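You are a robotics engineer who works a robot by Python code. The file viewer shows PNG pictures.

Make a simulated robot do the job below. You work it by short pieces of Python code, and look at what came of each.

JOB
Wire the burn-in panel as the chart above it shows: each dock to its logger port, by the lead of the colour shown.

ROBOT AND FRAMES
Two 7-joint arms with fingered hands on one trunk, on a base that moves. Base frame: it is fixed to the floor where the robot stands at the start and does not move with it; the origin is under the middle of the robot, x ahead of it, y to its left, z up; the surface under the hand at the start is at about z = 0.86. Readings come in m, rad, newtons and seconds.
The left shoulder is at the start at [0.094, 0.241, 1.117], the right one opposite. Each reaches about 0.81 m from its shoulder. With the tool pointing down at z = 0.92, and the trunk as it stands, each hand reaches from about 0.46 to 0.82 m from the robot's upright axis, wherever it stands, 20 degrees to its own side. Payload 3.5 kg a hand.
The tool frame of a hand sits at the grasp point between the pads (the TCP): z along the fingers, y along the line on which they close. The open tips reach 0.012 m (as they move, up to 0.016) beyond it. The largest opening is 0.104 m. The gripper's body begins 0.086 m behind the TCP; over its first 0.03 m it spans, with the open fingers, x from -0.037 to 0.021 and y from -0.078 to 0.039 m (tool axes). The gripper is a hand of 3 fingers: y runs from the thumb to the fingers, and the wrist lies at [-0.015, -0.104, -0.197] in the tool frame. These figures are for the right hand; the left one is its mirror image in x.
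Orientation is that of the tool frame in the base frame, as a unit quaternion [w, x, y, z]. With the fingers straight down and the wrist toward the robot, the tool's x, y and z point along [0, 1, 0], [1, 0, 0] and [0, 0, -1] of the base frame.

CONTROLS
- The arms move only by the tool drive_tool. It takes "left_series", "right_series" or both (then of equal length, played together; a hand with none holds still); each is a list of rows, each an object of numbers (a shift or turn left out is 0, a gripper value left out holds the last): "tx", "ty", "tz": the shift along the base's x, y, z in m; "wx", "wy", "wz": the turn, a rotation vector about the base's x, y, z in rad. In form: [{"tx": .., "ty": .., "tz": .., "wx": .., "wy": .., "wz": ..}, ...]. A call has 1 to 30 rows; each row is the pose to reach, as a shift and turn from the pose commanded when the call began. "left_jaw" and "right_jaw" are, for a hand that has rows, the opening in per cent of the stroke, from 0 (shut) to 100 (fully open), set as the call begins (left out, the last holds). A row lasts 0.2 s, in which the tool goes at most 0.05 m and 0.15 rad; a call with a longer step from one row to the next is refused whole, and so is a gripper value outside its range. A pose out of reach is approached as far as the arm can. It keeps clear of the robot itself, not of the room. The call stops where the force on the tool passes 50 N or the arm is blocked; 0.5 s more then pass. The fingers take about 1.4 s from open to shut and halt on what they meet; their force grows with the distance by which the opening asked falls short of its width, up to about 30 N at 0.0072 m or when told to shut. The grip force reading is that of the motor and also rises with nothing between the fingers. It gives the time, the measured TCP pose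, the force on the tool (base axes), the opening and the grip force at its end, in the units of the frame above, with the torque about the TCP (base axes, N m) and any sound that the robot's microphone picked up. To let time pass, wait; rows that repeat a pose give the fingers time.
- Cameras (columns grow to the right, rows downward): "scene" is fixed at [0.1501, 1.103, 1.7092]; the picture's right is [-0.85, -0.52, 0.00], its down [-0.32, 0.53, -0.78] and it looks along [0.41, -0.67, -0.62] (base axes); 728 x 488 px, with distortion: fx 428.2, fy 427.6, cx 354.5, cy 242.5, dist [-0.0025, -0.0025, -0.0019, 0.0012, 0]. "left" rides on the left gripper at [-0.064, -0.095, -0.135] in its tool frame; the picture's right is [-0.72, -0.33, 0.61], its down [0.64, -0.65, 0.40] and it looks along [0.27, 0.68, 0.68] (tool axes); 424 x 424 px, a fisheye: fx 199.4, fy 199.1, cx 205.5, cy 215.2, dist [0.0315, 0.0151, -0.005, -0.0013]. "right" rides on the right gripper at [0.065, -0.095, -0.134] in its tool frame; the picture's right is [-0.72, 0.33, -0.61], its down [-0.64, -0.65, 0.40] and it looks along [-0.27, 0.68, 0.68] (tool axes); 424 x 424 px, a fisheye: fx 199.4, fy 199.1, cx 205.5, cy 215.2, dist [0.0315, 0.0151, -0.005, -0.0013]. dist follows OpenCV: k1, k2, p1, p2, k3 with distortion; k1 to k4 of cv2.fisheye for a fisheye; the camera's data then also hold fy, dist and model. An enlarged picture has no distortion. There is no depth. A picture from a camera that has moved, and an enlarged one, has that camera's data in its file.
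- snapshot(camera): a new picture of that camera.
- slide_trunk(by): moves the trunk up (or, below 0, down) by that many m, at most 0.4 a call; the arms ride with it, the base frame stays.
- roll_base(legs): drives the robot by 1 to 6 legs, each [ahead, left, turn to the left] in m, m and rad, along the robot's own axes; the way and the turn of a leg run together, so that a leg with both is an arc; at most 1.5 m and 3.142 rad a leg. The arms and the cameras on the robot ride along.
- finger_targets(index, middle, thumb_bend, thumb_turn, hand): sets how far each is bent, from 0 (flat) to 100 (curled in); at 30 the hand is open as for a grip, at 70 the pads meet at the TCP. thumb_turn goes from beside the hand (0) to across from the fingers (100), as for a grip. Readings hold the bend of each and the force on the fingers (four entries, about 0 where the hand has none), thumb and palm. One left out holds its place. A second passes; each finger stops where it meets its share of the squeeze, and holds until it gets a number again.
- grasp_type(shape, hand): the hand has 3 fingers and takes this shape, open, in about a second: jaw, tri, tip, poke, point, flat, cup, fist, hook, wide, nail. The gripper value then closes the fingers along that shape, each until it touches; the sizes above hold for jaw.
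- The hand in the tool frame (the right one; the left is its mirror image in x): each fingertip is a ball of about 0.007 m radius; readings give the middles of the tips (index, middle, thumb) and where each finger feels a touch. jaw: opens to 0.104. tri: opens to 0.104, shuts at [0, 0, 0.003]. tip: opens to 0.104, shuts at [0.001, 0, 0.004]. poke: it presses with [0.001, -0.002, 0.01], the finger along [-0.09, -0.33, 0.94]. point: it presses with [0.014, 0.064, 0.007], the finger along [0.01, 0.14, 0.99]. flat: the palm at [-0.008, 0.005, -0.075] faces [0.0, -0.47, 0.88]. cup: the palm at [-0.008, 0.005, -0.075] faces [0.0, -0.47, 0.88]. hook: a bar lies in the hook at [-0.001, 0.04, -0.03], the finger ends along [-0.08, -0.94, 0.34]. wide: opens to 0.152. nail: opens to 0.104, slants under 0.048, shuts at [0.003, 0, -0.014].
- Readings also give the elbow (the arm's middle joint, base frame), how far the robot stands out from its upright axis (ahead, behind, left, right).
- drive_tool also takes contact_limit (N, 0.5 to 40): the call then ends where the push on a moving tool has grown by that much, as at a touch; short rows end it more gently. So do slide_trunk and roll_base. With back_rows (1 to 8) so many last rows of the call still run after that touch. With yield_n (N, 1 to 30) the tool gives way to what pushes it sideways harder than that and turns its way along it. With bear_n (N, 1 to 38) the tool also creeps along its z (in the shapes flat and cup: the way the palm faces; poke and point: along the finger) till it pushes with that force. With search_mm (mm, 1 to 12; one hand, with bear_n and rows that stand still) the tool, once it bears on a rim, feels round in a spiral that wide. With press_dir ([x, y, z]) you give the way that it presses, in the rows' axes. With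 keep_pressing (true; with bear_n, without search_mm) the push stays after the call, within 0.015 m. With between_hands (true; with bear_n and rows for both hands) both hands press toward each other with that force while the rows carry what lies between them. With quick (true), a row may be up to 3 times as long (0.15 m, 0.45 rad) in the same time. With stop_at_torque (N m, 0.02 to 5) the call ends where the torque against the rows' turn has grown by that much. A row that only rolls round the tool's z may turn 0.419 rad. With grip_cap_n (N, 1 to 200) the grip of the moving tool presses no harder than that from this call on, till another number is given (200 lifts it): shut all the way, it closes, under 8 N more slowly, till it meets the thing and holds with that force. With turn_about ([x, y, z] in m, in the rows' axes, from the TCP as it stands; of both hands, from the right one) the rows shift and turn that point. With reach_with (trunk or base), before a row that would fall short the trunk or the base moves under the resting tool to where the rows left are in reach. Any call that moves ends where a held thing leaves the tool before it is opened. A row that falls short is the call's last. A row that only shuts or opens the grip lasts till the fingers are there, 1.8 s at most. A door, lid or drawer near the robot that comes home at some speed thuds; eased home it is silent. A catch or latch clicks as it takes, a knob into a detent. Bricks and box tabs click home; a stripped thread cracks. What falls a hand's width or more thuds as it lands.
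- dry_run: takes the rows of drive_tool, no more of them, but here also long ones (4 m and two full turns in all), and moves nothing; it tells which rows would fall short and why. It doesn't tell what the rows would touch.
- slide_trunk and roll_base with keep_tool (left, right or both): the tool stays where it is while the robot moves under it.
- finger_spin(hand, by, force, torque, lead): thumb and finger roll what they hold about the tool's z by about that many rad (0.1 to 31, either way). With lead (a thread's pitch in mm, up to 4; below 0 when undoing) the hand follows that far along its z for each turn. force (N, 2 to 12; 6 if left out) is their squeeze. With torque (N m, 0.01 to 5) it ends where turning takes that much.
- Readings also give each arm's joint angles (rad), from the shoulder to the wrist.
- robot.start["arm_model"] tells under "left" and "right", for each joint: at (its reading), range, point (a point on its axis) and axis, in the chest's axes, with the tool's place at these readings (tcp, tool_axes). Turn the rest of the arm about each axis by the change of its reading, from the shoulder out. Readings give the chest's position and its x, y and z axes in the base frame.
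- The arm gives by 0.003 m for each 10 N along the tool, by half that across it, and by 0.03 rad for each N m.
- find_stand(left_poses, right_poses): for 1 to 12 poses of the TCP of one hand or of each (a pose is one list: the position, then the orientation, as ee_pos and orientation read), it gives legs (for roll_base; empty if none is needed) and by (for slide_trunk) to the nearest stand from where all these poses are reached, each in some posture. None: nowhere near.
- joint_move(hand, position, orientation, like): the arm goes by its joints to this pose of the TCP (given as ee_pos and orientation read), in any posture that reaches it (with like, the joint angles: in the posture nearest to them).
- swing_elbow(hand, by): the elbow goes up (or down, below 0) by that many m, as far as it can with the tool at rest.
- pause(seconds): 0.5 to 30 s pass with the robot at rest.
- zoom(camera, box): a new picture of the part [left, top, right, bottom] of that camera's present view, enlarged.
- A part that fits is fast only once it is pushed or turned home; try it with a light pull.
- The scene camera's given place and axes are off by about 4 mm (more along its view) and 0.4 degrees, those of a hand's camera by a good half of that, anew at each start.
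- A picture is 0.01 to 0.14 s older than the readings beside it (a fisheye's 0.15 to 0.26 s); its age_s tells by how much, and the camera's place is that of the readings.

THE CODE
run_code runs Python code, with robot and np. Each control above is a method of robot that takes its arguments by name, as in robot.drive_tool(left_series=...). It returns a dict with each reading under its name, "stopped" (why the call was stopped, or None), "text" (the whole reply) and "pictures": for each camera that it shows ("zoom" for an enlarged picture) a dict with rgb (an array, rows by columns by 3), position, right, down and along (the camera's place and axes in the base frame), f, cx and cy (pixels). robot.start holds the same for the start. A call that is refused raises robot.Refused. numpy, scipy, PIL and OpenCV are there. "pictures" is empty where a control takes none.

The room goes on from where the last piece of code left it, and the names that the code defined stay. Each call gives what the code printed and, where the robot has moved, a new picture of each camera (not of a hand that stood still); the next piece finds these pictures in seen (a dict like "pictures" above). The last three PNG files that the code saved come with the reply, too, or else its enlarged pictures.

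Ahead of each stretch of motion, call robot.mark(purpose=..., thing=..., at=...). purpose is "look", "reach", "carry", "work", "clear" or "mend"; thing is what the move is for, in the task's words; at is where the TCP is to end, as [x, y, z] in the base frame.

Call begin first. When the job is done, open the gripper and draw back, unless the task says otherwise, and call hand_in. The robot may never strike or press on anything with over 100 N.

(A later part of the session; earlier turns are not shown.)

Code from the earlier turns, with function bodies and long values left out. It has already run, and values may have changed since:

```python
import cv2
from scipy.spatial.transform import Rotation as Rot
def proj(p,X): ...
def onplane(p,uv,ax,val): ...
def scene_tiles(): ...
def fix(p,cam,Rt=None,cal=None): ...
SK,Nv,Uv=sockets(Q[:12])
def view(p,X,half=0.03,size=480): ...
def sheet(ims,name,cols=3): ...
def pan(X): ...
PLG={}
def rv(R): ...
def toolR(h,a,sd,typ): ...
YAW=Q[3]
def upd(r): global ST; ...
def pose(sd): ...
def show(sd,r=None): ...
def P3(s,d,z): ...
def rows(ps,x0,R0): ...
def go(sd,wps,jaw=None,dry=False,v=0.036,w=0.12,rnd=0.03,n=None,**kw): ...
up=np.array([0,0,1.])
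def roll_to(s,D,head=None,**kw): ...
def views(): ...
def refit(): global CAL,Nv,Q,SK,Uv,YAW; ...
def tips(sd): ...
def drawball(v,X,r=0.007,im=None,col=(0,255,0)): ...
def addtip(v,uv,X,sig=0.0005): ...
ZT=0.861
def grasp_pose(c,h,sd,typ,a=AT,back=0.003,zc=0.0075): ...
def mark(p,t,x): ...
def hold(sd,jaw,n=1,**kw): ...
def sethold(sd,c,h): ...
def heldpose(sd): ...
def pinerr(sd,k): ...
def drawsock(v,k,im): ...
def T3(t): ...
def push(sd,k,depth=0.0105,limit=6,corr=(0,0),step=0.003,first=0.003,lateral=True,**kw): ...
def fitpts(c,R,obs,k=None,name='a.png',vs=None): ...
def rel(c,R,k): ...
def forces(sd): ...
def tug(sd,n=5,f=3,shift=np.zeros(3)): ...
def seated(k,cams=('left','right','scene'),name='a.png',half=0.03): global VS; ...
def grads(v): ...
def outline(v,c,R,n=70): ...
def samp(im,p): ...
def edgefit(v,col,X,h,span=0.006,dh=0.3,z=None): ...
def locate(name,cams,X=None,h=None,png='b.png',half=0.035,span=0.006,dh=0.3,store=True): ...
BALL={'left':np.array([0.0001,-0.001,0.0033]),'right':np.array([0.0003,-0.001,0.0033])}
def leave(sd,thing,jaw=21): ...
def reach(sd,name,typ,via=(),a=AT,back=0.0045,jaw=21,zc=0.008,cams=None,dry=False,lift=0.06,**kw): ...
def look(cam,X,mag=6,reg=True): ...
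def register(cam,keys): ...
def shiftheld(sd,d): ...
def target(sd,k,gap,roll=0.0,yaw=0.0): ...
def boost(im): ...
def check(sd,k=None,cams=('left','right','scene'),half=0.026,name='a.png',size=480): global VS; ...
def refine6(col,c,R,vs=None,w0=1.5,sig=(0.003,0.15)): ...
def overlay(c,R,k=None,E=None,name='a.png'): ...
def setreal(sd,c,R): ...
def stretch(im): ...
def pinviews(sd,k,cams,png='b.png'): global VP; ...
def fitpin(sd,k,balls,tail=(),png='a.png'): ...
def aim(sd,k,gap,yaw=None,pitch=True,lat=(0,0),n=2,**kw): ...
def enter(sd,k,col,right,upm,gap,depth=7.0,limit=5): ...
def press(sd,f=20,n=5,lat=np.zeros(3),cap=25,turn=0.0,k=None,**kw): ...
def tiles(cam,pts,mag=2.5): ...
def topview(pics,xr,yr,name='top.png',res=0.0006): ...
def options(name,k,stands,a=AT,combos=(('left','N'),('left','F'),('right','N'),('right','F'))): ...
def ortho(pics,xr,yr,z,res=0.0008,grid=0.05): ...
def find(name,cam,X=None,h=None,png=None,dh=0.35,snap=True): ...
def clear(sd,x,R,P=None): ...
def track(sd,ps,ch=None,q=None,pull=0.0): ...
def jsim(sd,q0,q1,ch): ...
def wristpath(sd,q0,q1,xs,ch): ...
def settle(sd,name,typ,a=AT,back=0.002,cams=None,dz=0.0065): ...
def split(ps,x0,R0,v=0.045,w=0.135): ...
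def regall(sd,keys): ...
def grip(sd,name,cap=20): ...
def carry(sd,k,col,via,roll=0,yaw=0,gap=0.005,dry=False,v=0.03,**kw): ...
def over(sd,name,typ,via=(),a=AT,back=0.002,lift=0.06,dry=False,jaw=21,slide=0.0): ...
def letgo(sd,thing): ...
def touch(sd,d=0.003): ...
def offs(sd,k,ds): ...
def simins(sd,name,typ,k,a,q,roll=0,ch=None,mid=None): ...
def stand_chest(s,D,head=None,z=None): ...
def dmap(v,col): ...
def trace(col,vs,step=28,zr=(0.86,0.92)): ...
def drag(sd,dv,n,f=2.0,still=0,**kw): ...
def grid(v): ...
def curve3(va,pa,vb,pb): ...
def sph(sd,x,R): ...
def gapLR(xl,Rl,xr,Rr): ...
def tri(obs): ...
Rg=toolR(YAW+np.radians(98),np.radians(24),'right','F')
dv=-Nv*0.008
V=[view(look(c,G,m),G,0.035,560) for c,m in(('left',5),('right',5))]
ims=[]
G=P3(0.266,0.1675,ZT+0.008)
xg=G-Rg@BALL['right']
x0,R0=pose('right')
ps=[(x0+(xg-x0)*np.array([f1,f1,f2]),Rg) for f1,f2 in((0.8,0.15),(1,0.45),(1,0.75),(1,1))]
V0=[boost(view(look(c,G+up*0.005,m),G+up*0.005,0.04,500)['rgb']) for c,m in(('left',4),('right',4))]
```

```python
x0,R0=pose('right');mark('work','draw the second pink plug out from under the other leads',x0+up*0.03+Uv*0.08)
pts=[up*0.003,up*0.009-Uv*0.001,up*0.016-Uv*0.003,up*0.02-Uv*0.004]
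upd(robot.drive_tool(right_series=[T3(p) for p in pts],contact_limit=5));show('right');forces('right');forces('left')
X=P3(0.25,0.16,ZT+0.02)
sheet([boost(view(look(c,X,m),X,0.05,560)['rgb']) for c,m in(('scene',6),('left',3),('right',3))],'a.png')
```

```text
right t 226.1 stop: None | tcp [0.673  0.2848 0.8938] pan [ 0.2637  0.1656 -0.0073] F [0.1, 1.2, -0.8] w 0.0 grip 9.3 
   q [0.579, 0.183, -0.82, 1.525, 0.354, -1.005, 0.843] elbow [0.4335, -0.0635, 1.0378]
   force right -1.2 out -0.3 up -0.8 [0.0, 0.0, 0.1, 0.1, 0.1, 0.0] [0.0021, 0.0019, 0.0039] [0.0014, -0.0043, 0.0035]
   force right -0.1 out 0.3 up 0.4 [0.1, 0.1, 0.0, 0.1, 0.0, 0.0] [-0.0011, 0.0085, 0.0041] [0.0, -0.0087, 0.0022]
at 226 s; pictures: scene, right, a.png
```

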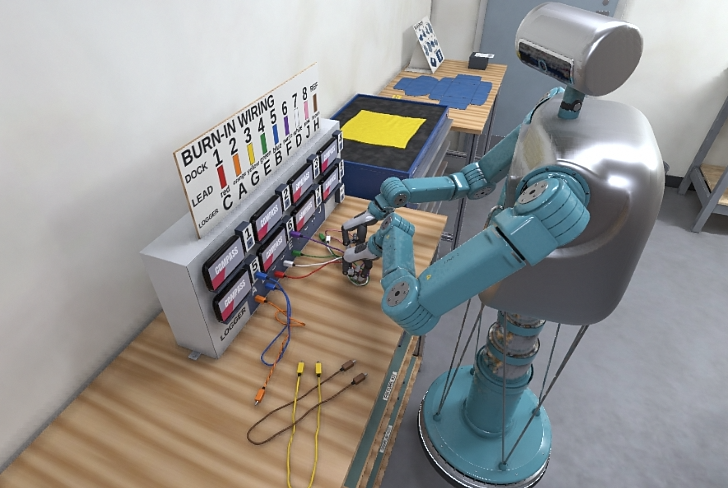

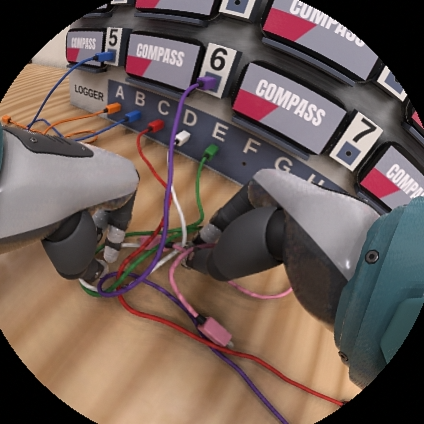

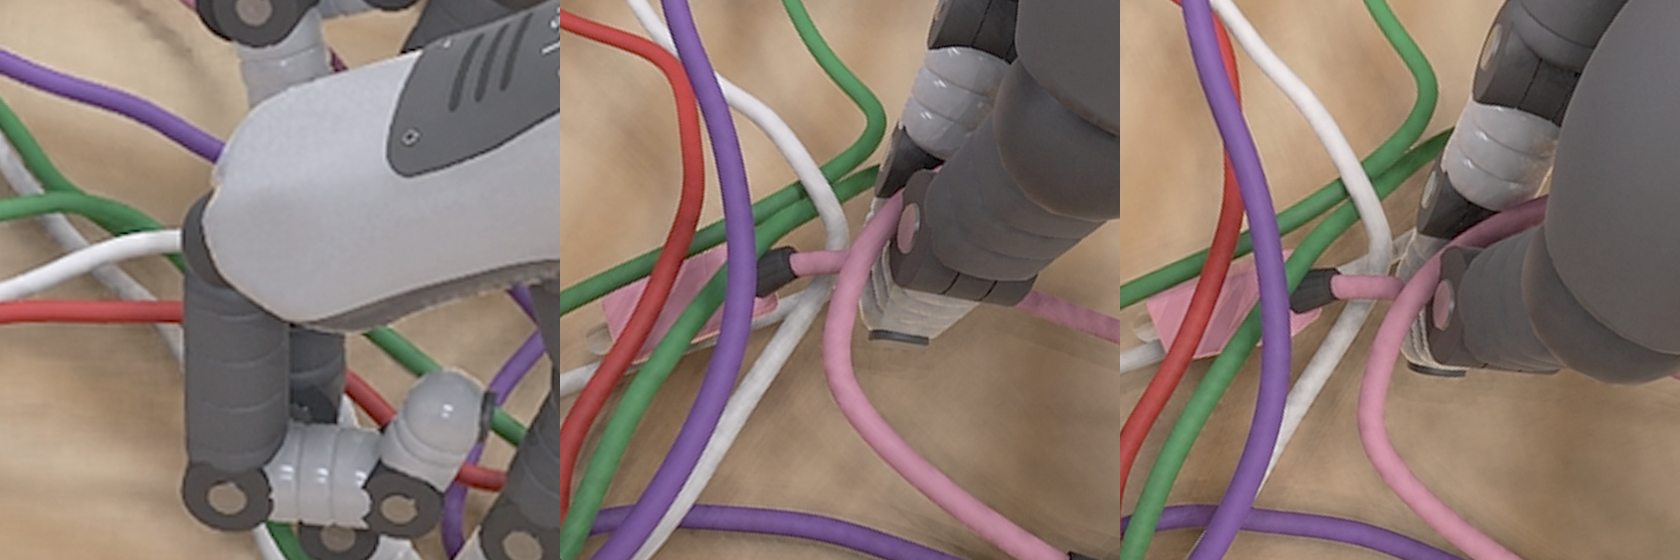

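```python
dv=Uv*0.04+up*0.008
upd(robot.drive_tool(right_series=[T3(dv*f) for f in(0.25,0.5,0.75,1)],contact_limit=5));show('right');forces('right');forces('left')
X=P3(0.26,0.16,ZT+0.02)
sheet([boost(view(look(c,X,m),X,0.06,560)['rgb']) for c,m in(('scene',6),('left',3),('right',3))],'a.png')
```

```text
right t 228.3 stop: None | tcp [0.6795 0.2451 0.9013] pan [0.3039 0.1662 0.0002] F [-0.4, -0.7, -1.0] w 0.0 grip 9.1 
   q [0.56, 0.288, -0.778, 1.613, 0.436, -1.019, 0.803] elbow [0.4359, -0.0922, 1.0441]
   force right 0.6 out 0.5 up -1.0 [0.0, 0.1, 0.0, 0.0, 0.0, 0.0] [0.0018, 0.0024, 0.0034] [0.0002, -0.004, 0.0029]
   force right -0.2 out -0.6 up 0.3 [0.0, 0.1, 0.0, 0.0, 0.3, 0.0] [-0.0011, 0.0085, 0.0041] [0.0004, -0.0089, 0.0037]
at 228 s; pictures: scene, right, a.png
```

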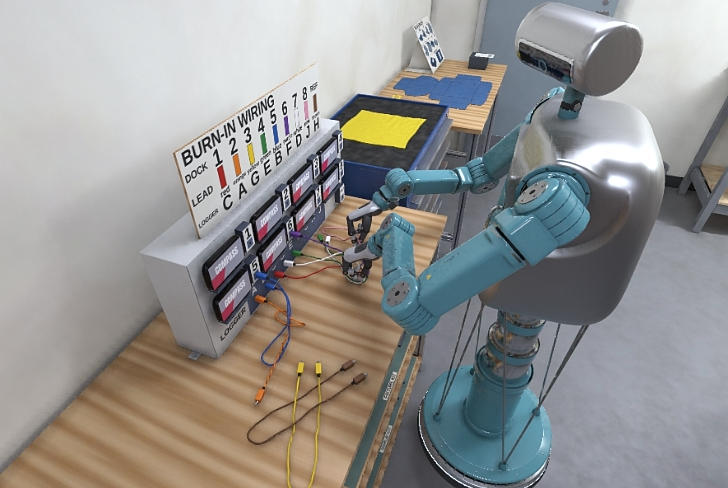

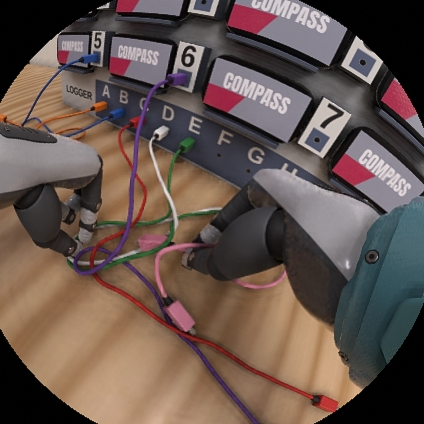

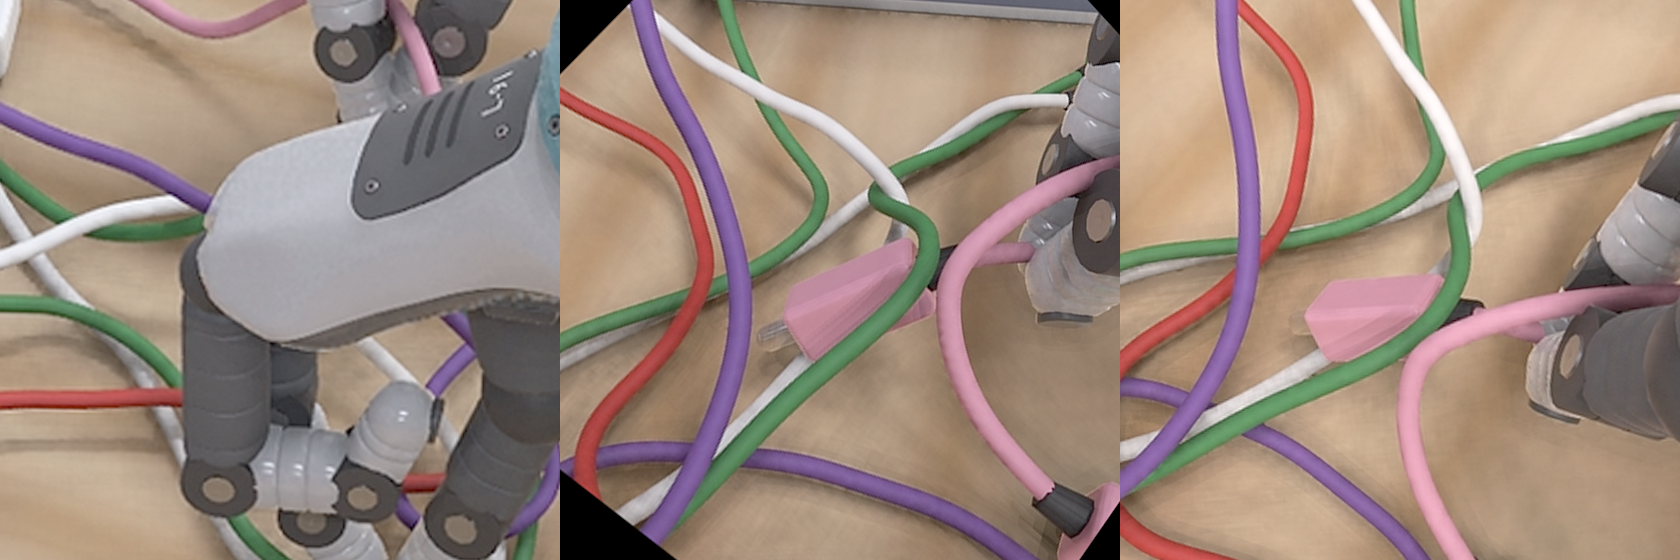

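```python
sc=fix(robot.snapshot(camera='scene')['pictures']['scene'],'scene')
X=onplane(sc,(260,397),2,ZT+0.006);print(X,pan(X))
ims=find('orange2','scene',X[:2],125,dh=0.7);print(PLG['orange2'],np.degrees(PLG['orange2'][1]))
topview([fix(p,'scene') for p in scene_tiles()],(0.38,0.86),(-0.05,1.0),'b.png',0.0007)
sheet(ims,'a.png')
options('orange2','2',[(0.287,0.666),(0.2,0.666),(0.1,0.666)],combos=(('left','N'),))
```

```text
[0.6034 0.7754 0.867 ] [-0.2315  0.1482 -0.0341]
   orange2 scene [0.606  0.7729 0.867 ] 106.9 deg, err 0.04, edges 1.00
(array([0.606 , 0.7729, 0.867 ]), np.float64(1.8660000269604546)) 106.91392611613188
orange2 -> 2 [(0.287, 0.666), (0.2, 0.666), (0.1, 0.666)]
   left  N  0.84/ 0.75 |  0.73/ 0.78 |  0.64/ 0.49   wrist s,d [-0.06  0.26]
at 228 s; pictures: b.png, a.png
```

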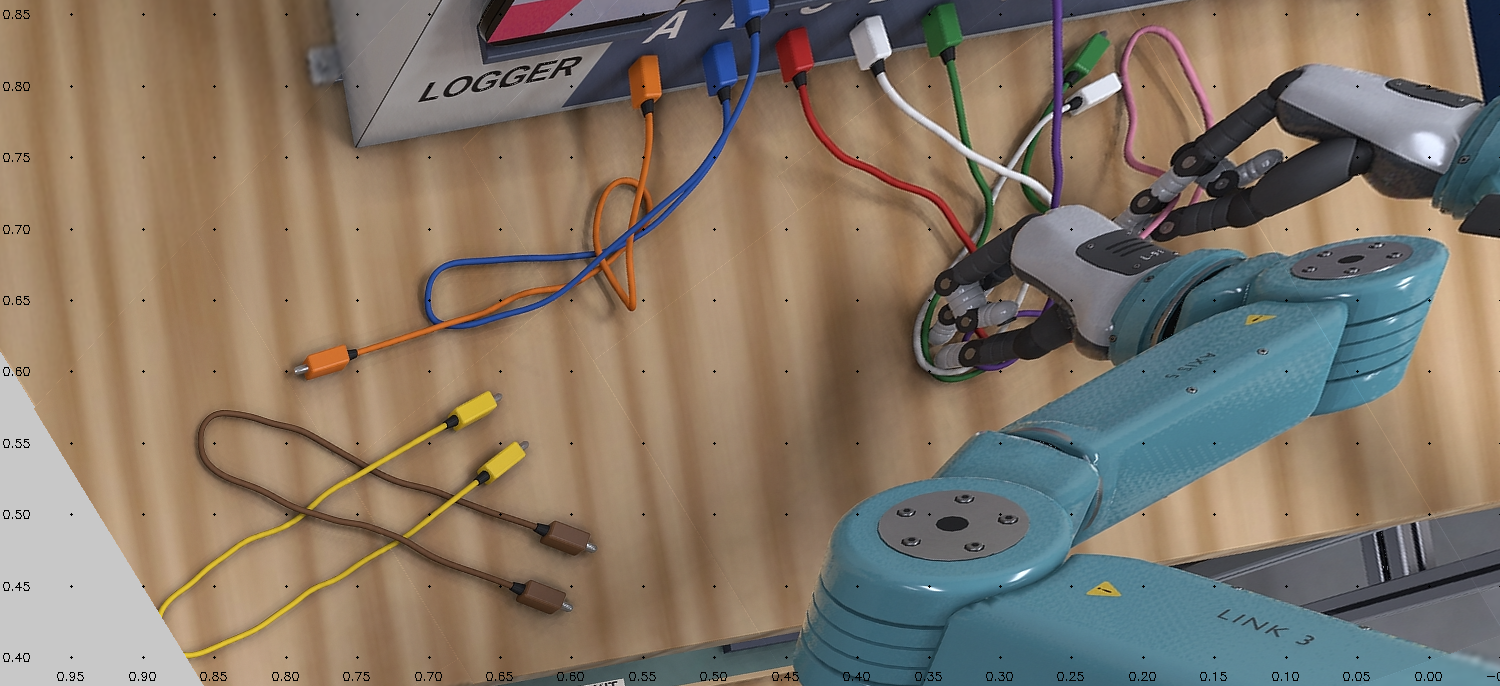

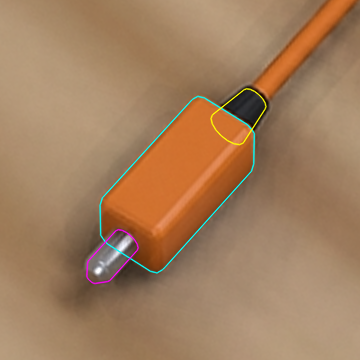

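```python
xl,Rl=pose('left');via=[(xl+up*0.06,0),(P3(0.05,0.23,ZT+0.12),0.45)]
over('left','orange2','N',via=via,dry=True)
over('left','orange2','N',via=via)
X=P3(0.27,0.16,ZT+0.02)
sheet([boost(view(look(c,X,m),X,0.06,560)['rgb']) for c,m in(('scene',6),('left',4),('right',3))],'a.png')
```

```text
18 every row is in reach
left fingertips at the last pose, as now bent (base frame): [[0.615, 0.774, 0.875], [0.611, 0.747, 0.923], [0.599, 0.769, 0.877]]
  track: err 0.0000 margin 0.24 (end 0.96) elbow z 1.096 panel 0.064 bench 0.024 [ 0.94  0.96 -1.36  1.37  0.24 -1.05  0.83]
left t 232.4 stop: None | tcp [0.6071 0.7698 0.8792] pan [-0.2253  0.1455 -0.0219] F [0.6, 0.1, -0.1] w 0.0224 grip 0.1 
   q [0.913, 0.967, -1.328, 1.372, 0.229, -1.052, 0.817] elbow [0.2912, 0.675, 1.1701]
at 232 s; pictures: scene, left, a.png
```

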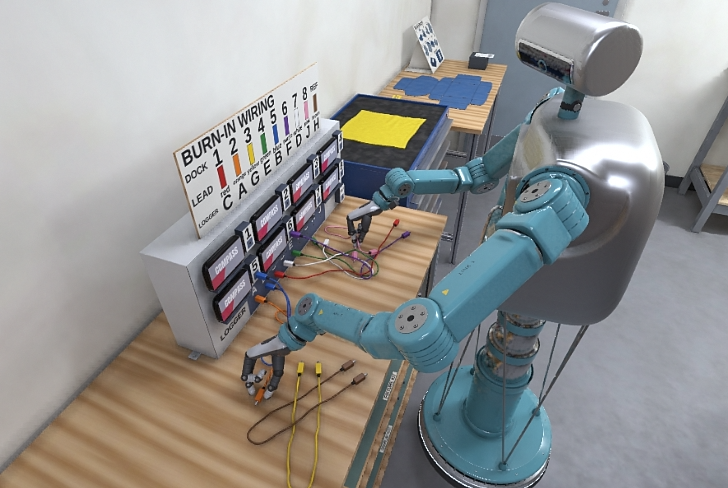

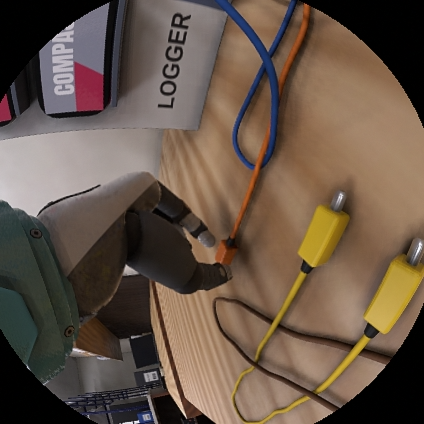

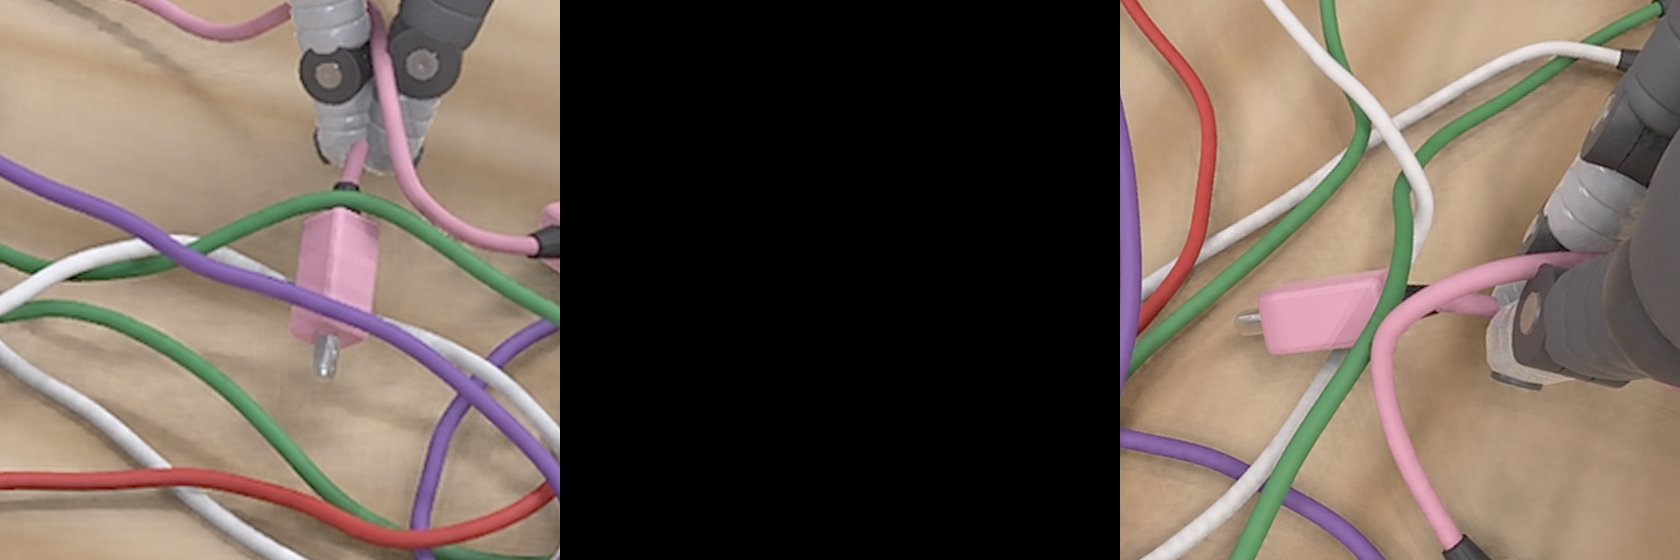

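```python
x0,R0=pose('right');R1=toolR(YAW+np.radians(98),np.radians(-28),'right','F');x1=P3(0.287,0.166,ZT+0.074)-R1@BALL['right']
W=[(x1,R1)];ps=go('right',W,dry=True);track('right',ps)
mark('work','tip the pink plug so that the green lead slides off it',x1)
go('right',W);forces('right')
X=P3(0.275,0.16,ZT+0.04)
sheet([boost(view(look(c,X,m),X,0.06,560)['rgb']) for c,m in(('scene',6),('right',2.5))],'a.png')
```

```text
10 rows: every row is in reach
right fingertips at the last pose, as now bent (base frame): [[0.681, 0.265, 0.933], [0.67, 0.282, 0.994], [0.674, 0.26, 0.934]]
  track: err 0.0000 margin 0.30 (end 0.30) elbow z 1.045 panel 0.087 bench 0.048 [ 0.89 -0.09 -1.19  1.32 -0.07 -1.71  0.76]
right t 234.7 stop: None | tcp [0.6781 0.2627 0.9374] pan [0.2864 0.1645 0.0363] F [-0.3, -0.3, -0.4] w 0.0 grip 9.0 
   q [0.969, -0.068, -1.302, 1.318, 0.054, -1.705, 0.852] elbow [0.492, 0.0332, 1.113]
   force right 0.2 out 0.3 up -0.4 [0.0, 0.0, 0.1, 0.0, 0.0, 0.0] [0.0085, 0.0025, 0.0038] [0.0032, -0.004, 0.0033]
at 235 s; pictures: scene, right, a.png
```

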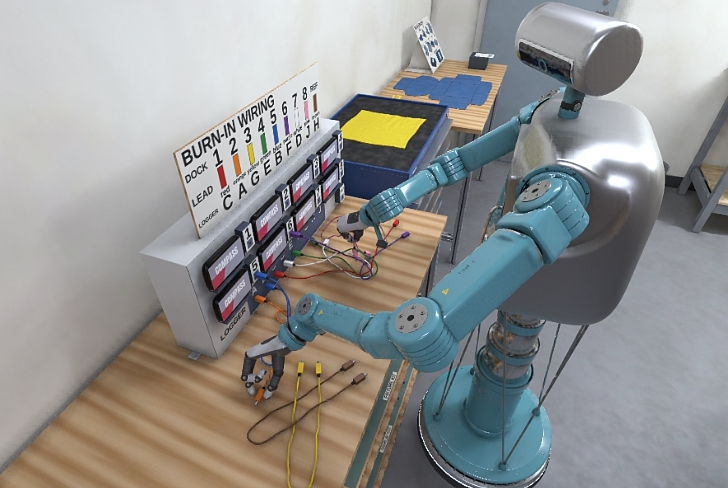

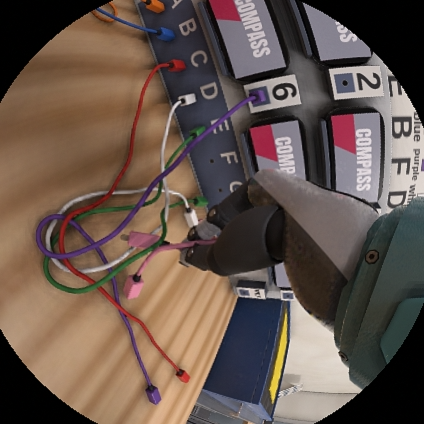

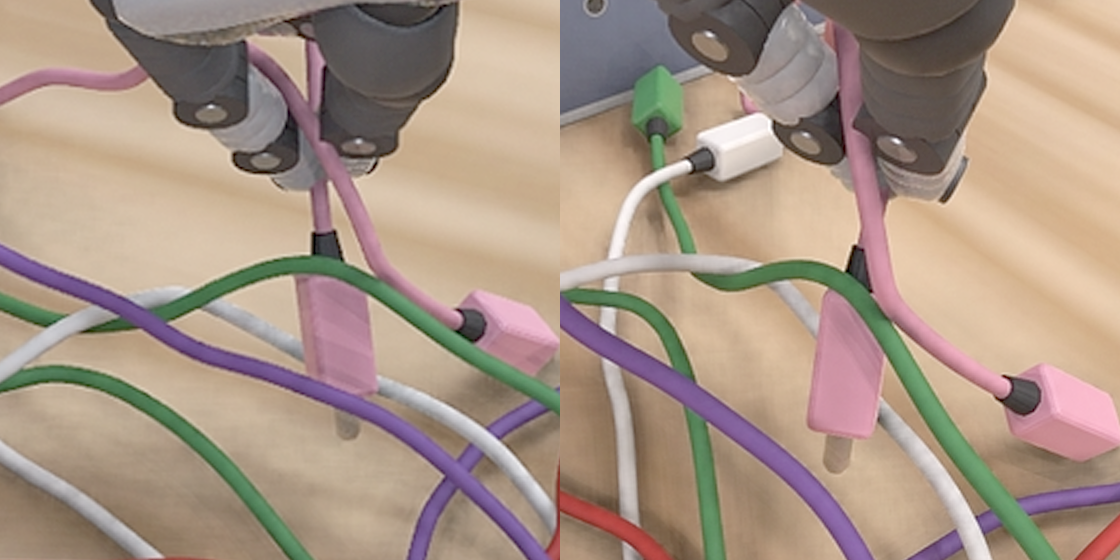

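```python
dv=Uv*0.035-up*0.004
upd(robot.drive_tool(right_series=[T3(dv*f) for f in(0.25,0.5,0.75,1)],contact_limit=3));show('right');forces('right')
X=P3(0.295,0.16,ZT+0.04)
sheet([boost(view(look(c,X,m),X,0.07,560)['rgb']) for c,m in(('scene',6),('right',2.5))],'a.png')
```

```text
right t 236.9 stop: None | tcp [0.6845 0.2297 0.9336] pan [0.32   0.164  0.0325] F [0.4, 0.6, -0.4] w 0.0 grip 8.9 
   q [0.986, 0.056, -1.347, 1.435, 0.117, -1.703, 0.887] elbow [0.5063, -0.0022, 1.1159]
   force right -0.5 out -0.5 up -0.4 [0.0, 0.0, 0.0, 0.1, 0.0, 0.1] [0.0085, 0.0025, 0.0038] [0.0032, -0.004, 0.0033]
at 237 s; pictures: scene, right, a.png
```

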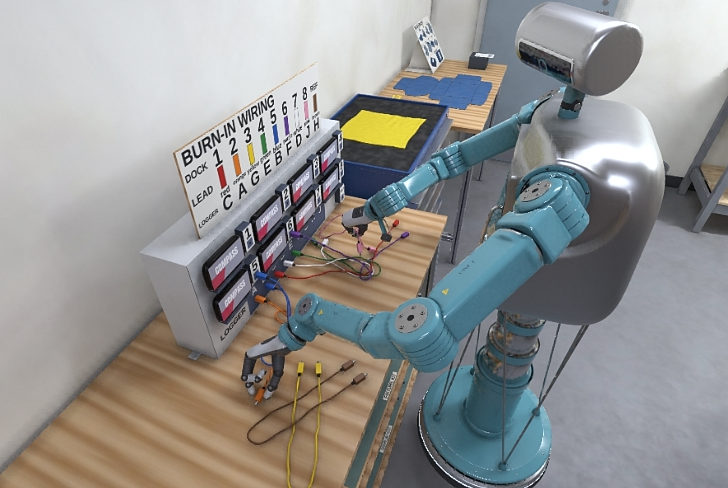

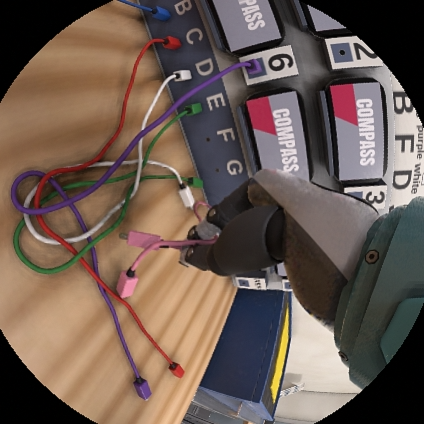

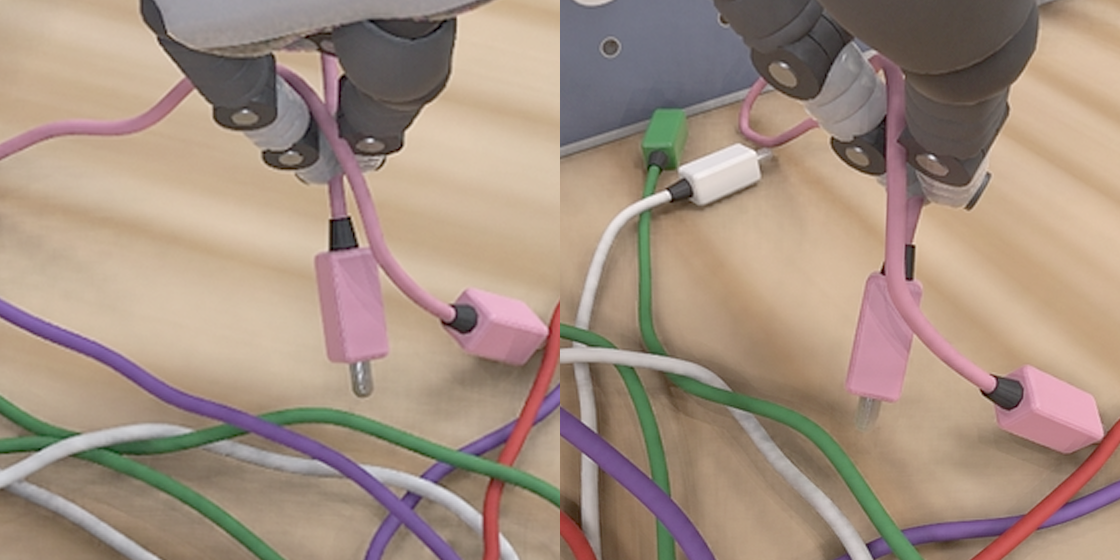

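```python
X=P3(0.33,0.16,ZT+0.02)
sheet([boost(view(look('scene',X,3.5),X,0.19,900)['rgb'])],'a.png')
topview(tiles('right',[P3(s,d,ZT) for s,d in((0.15,0.12),(0.2,0.22),(0.27,0.1),(0.3,0.24),(0.42,0.25))],2),(0.52,0.86),(0.0,0.5),'b.png',0.0004)
```

```text
at 237 s; pictures: a.png, b.png
```

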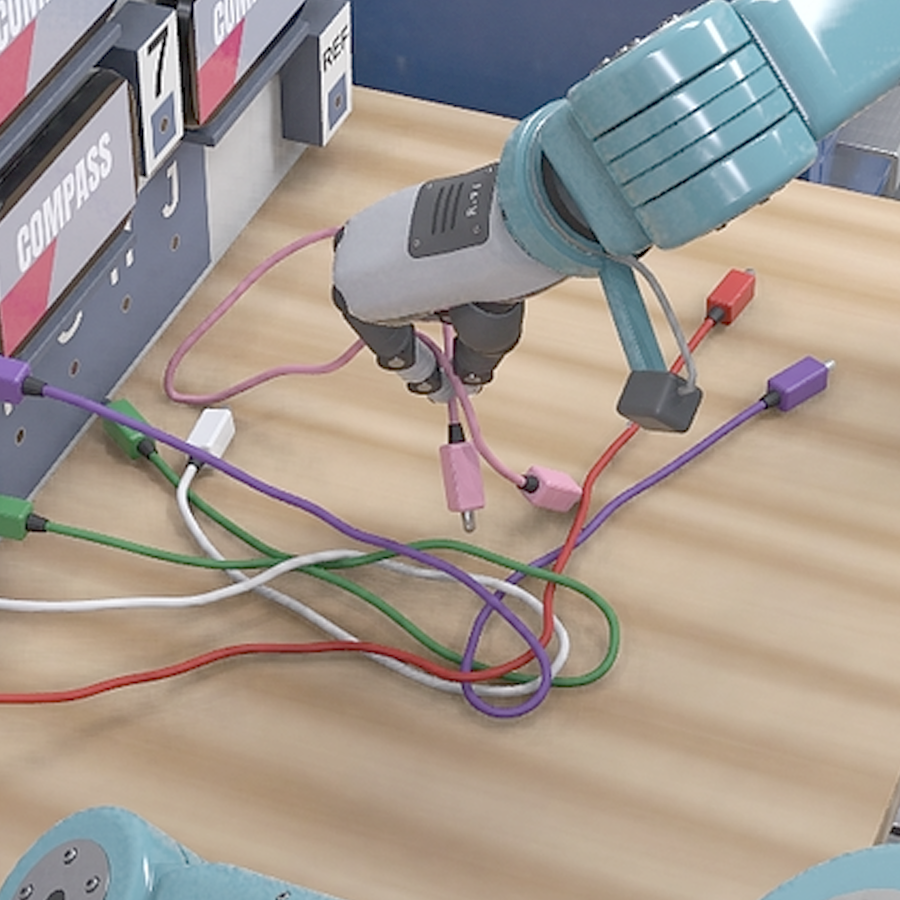

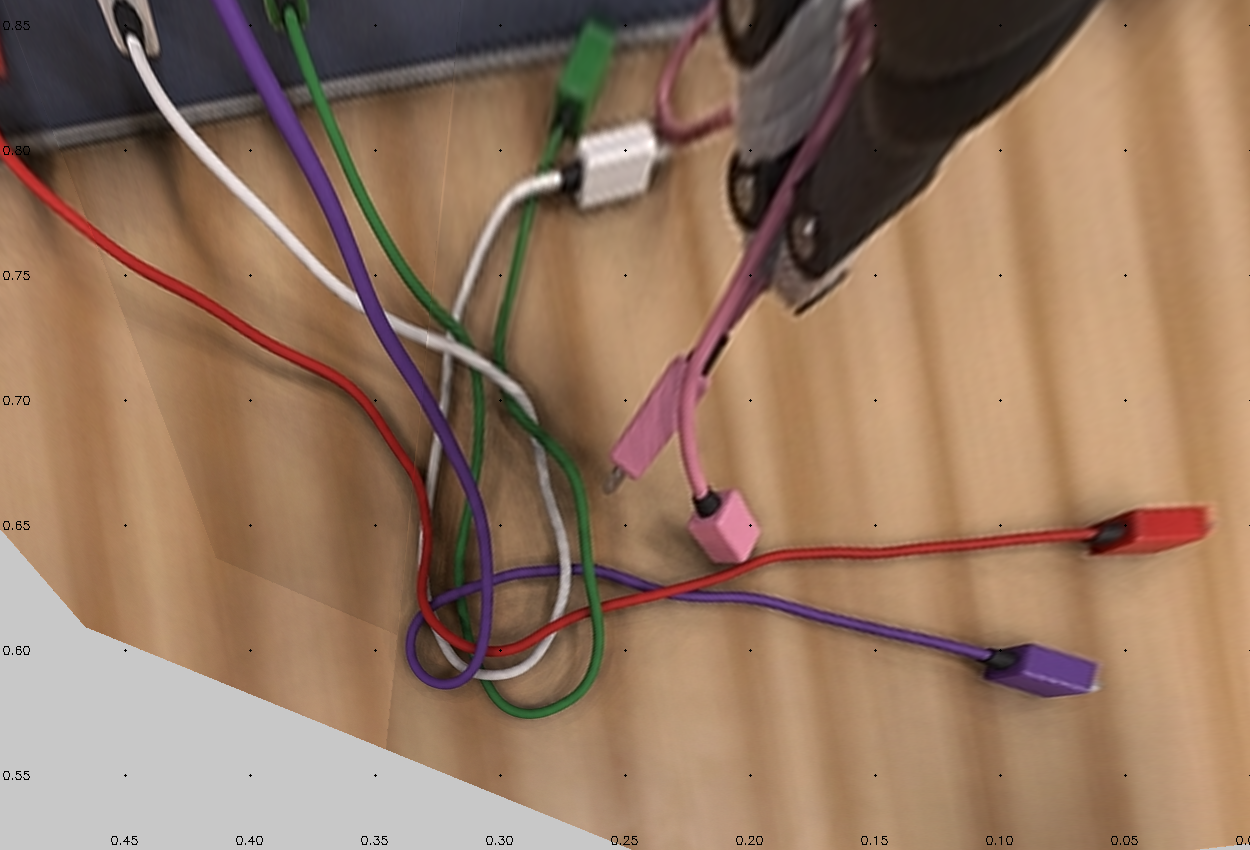

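```python
x0,R0=pose('right');R1=toolR(YAW+np.radians(85),np.radians(15),'right','F');w=rv(R1@R0.T);Rf=lambda f:Rot.from_rotvec(w*f).as_matrix()@R0
xe=P3(0.50,0.115,ZT+0.015)
W=[(P3(0.345,0.13,ZT+0.085),Rf(0.25)),(P3(0.41,0.112,ZT+0.05),Rf(0.8)),(P3(0.45,0.112,ZT+0.022),R1),(xe,R1)]
ps=go('right',W,dry=True,v=0.025);track('right',ps)
mark('carry','pink lead, to clear bench',xe);go('right',W,v=0.025)
X=P3(0.45,0.13,ZT+0.01)
sheet([boost(view(look(c,X,m),X,0.14,700)['rgb']) for c,m in(('scene',5),('right',1.2))],'a.png')
```

```text
12 rows: every row is in reach
right fingertips at the last pose, as now bent (base frame): [[0.766, 0.069, 0.874], [0.764, 0.036, 0.93], [0.759, 0.064, 0.873]]
  track: err 0.0000 margin 0.34 (end 1.01) elbow z 1.092 panel 0.036 bench 0.022 [ 0.69  0.66 -0.9   1.51  0.57 -0.87  0.91]
right t 240.1 stop: None | tcp [0.7638 0.061  0.8755] pan [ 0.5     0.1155 -0.0256] F [0.5, 0.2, 0.1] w 0.0 grip 9.1 
   q [0.679, 0.658, -0.881, 1.506, 0.565, -0.873, 0.902] elbow [0.4533, -0.1908, 1.0971]
at 240 s; pictures: scene, right, a.png
```

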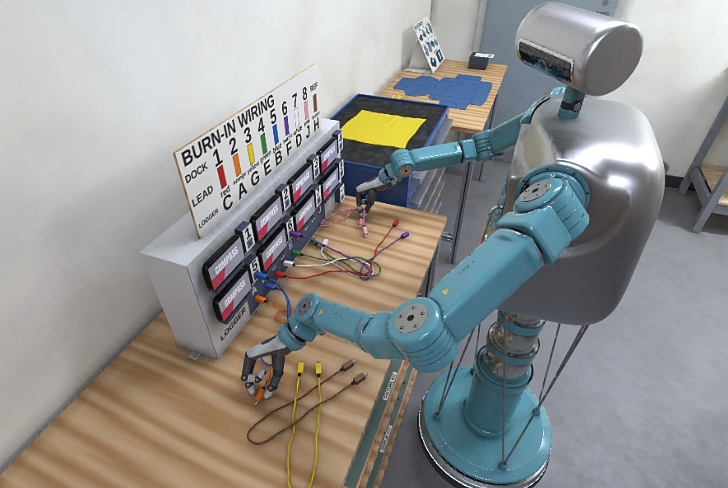

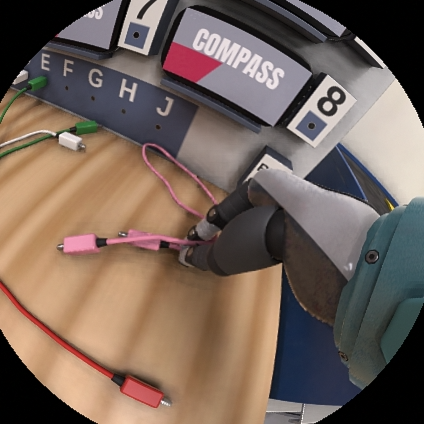

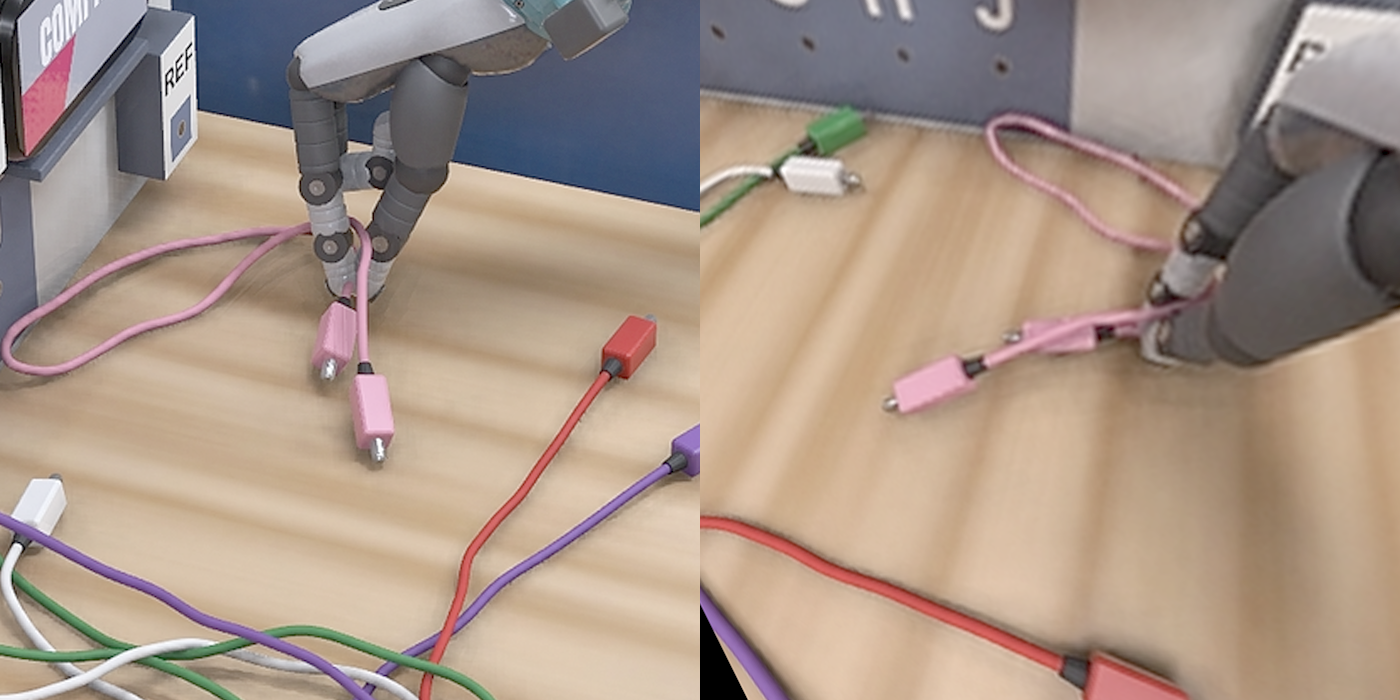

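```python
x0,R0=pose('right');mark('clear','pink lead',x0+up*0.07)
hold('right',45);go('right',[(x0+up*0.07,R0)],v=0.025)
X=P3(0.42,0.12,ZT+0.01)
sheet([boost(view(look(c,X,m),X,0.16,700)['rgb']) for c,m in(('scene',4),('right',1.5))],'a.png')
```

```text
right t 241.2 stop: None | tcp [0.7636 0.061  0.8757] pan [ 0.4999  0.1156 -0.0254] F [0.2, -0.4, 0.6] w 0.0466 grip 0.2 
   q [0.679, 0.658, -0.881, 1.508, 0.564, -0.874, 0.904] elbow [0.4533, -0.1908, 1.0971]
   fingers [0.0, 0.0, 0.0, 0.1, 0.0, 0.0] [[0.0002, 0.0297, 0.0038], [-0.0094, -0.004, -0.0471], [0.0004, -0.0318, 0.003]]
right t 242.7 stop: None | tcp [0.763  0.0601 0.9454] pan [0.5007 0.1164 0.0443] F [0.2, 0.7, -0.1] w 0.0466 grip 0.2 
   q [0.766, 0.731, -0.86, 1.674, 0.648, -1.042, 0.934] elbow [0.4616, -0.2085, 1.1239]
at 243 s; pictures: scene, right, a.png
```

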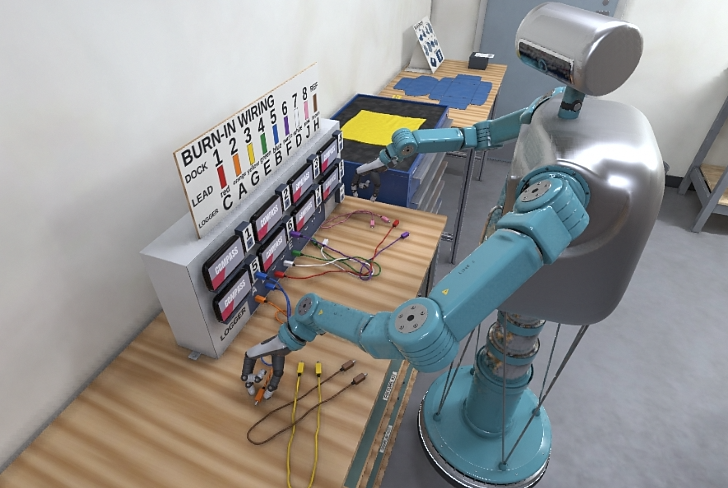

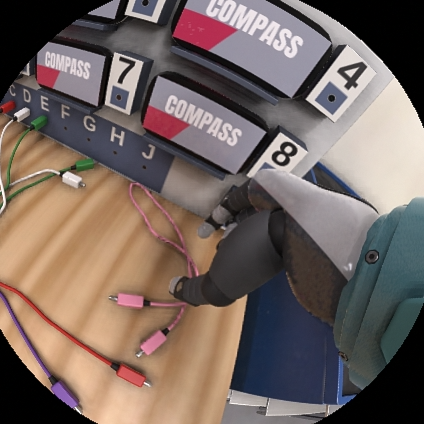

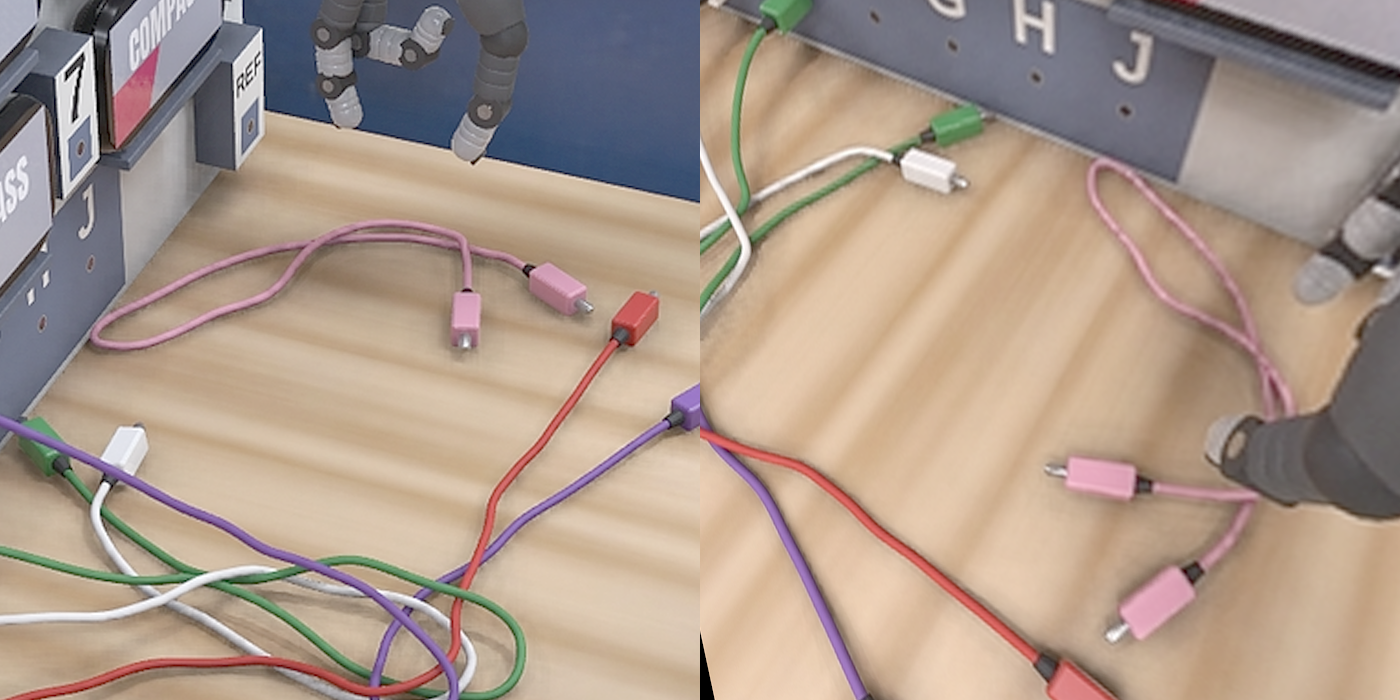

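```python
ims=find('orange2','scene',snap=False)+find('orange2','left',snap=False);sheet(ims,'b.png')
```

```text
orange2 scene [0.606  0.7729 0.867 ] 106.9 deg, err 0.04, edges 0.90
   orange2 left [0.6074 0.7726 0.867 ] 106.7 deg, err 0.04, edges 0.91
at 243 s; pictures: b.png
```

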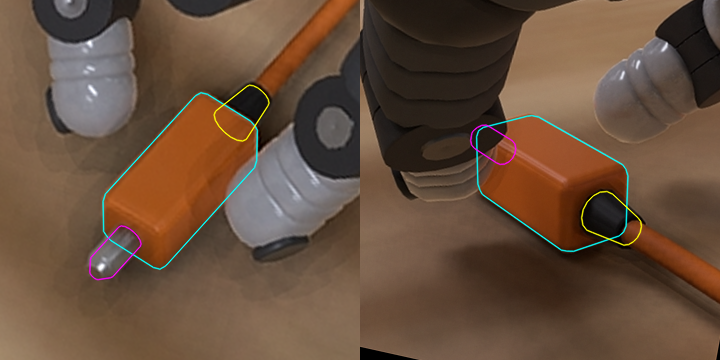

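```python
PLG['orange2']=(np.array([0.6067,0.7727,0.867]),np.radians(106.8))
mark('reach','plug of the orange lead',PLG['orange2'][0]);settle('left','orange2','N',dz=0.0055)
```

```text
left t 244.0 stop: stopped in row 3 (left hand): the force on the tool changed by as much as was asked; the commanded pose now lies on the row's line, as far along as the tool got | tcp [0.608  0.7695 0.8724] pan [-0.2249  0.1447 -0.0287] F [0.0, -0.2, 0.4] w 0.0225 grip 0.0 
   q [0.902, 0.941, -1.33, 1.337, 0.211, -1.044, 0.824] elbow [0.2963, 0.6736, 1.1652]
   tips z [0.8689 0.8697]
at 244 s; pictures: scene, left, a.png
```

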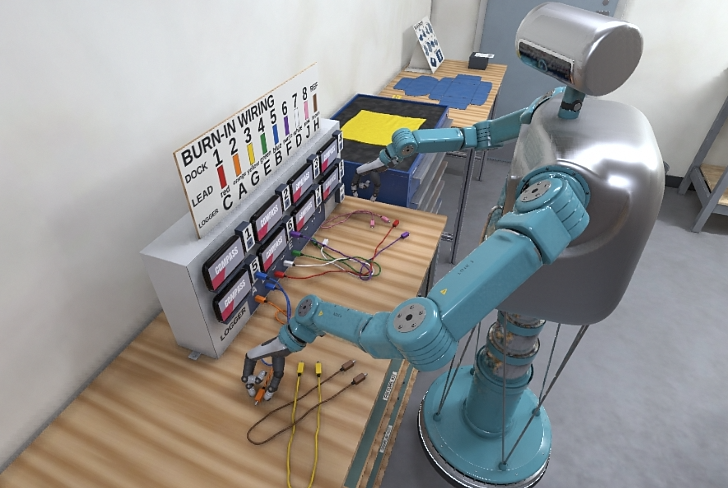

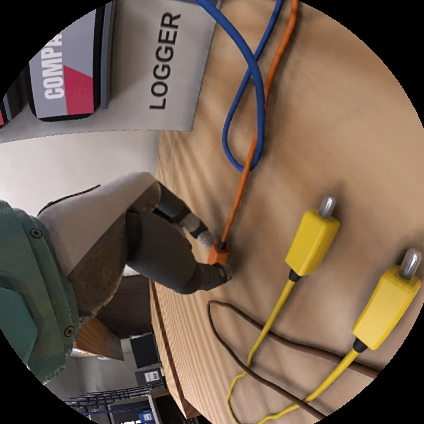

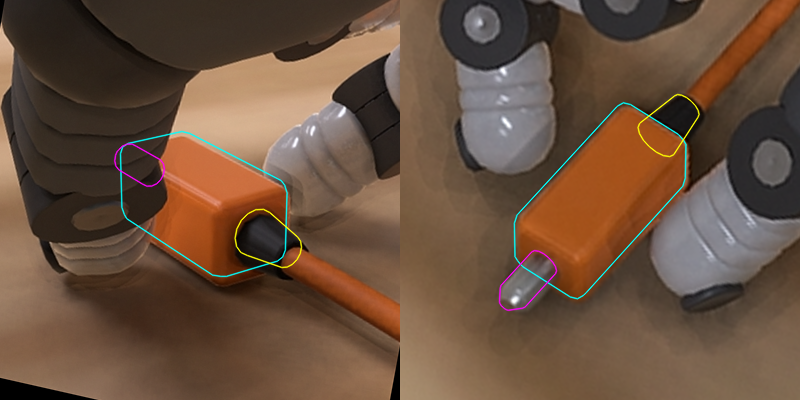

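```python
ok=grip('left','orange2')
x0,R0=pose('left');via=[(x0+up*0.06,0.03),(P3(-0.08,0.2,ZT+0.17),0.45),(P3(0.1,0.14,ZT+0.235),0.9)]
carry('left','2','orange',via,yaw=-0.05,gap=0.006,dry=True)
if ok:
    carry('left','2','orange',via,yaw=-0.05,gap=0.006)
    register('left','1237');check('left','2',('left','scene'))
```

```text
left t 244.7 stop: None | tcp [0.6081 0.7696 0.8727] pan [-0.2249  0.1446 -0.0284] F [-0.1, -0.4, 1.0] w 0.0087 grip 4.1 
   q [0.902, 0.941, -1.33, 1.337, 0.211, -1.044, 0.824] elbow [0.2963, 0.6736, 1.1652]
   fingers [2.0, 0.0, 0.0, 0.0, 1.1, 0.0] [[0.0008, 0.0131, 0.0045], [0.0089, -0.0043, -0.0471], [0.0, -0.0118, 0.003]]
held at [-0.0009  0.0007  0.0066]
   square grip
23 every row is in reach
left fingertips at the last pose, as now bent (base frame): [[0.772, 0.381, 1.097], [0.745, 0.394, 1.143], [0.768, 0.405, 1.097]]
  track: err 0.0000 margin 0.29 (end 1.02) elbow z 1.172 panel 0.019 bench 0.029 [ 1.43  0.67 -1.34  1.5   1.55 -0.77 -1.1 ]
left t 249.4 stop: None | tcp [0.7673 0.3938 1.1016] pan [0.1729 0.0537 0.2005] F [-0.1, -0.9, 0.4] w 0.011 grip 9.0 
   q [1.417, 0.66, -1.328, 1.484, 1.539, -0.78, -1.114] elbow [0.4022, 0.6219, 1.249]
   force right 0.9 out 0.3 up 0.4 [7.5, 0.1, 0.0, 0.0, 7.5, 0.0] [-0.0009, 0.012, 0.004] [-0.0001, -0.0111, 0.0031]
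  register left ['3', '7'] shift mm [0.4 0.1 0.6] turn mrad [ 0.1 -1.5  0.4] worst 0.3
   pin tip: right -0.1, gap 4.9, up -0.2 mm; axis right 3.0 up -0.1 deg
at 250 s; pictures: scene, left, a.png
```

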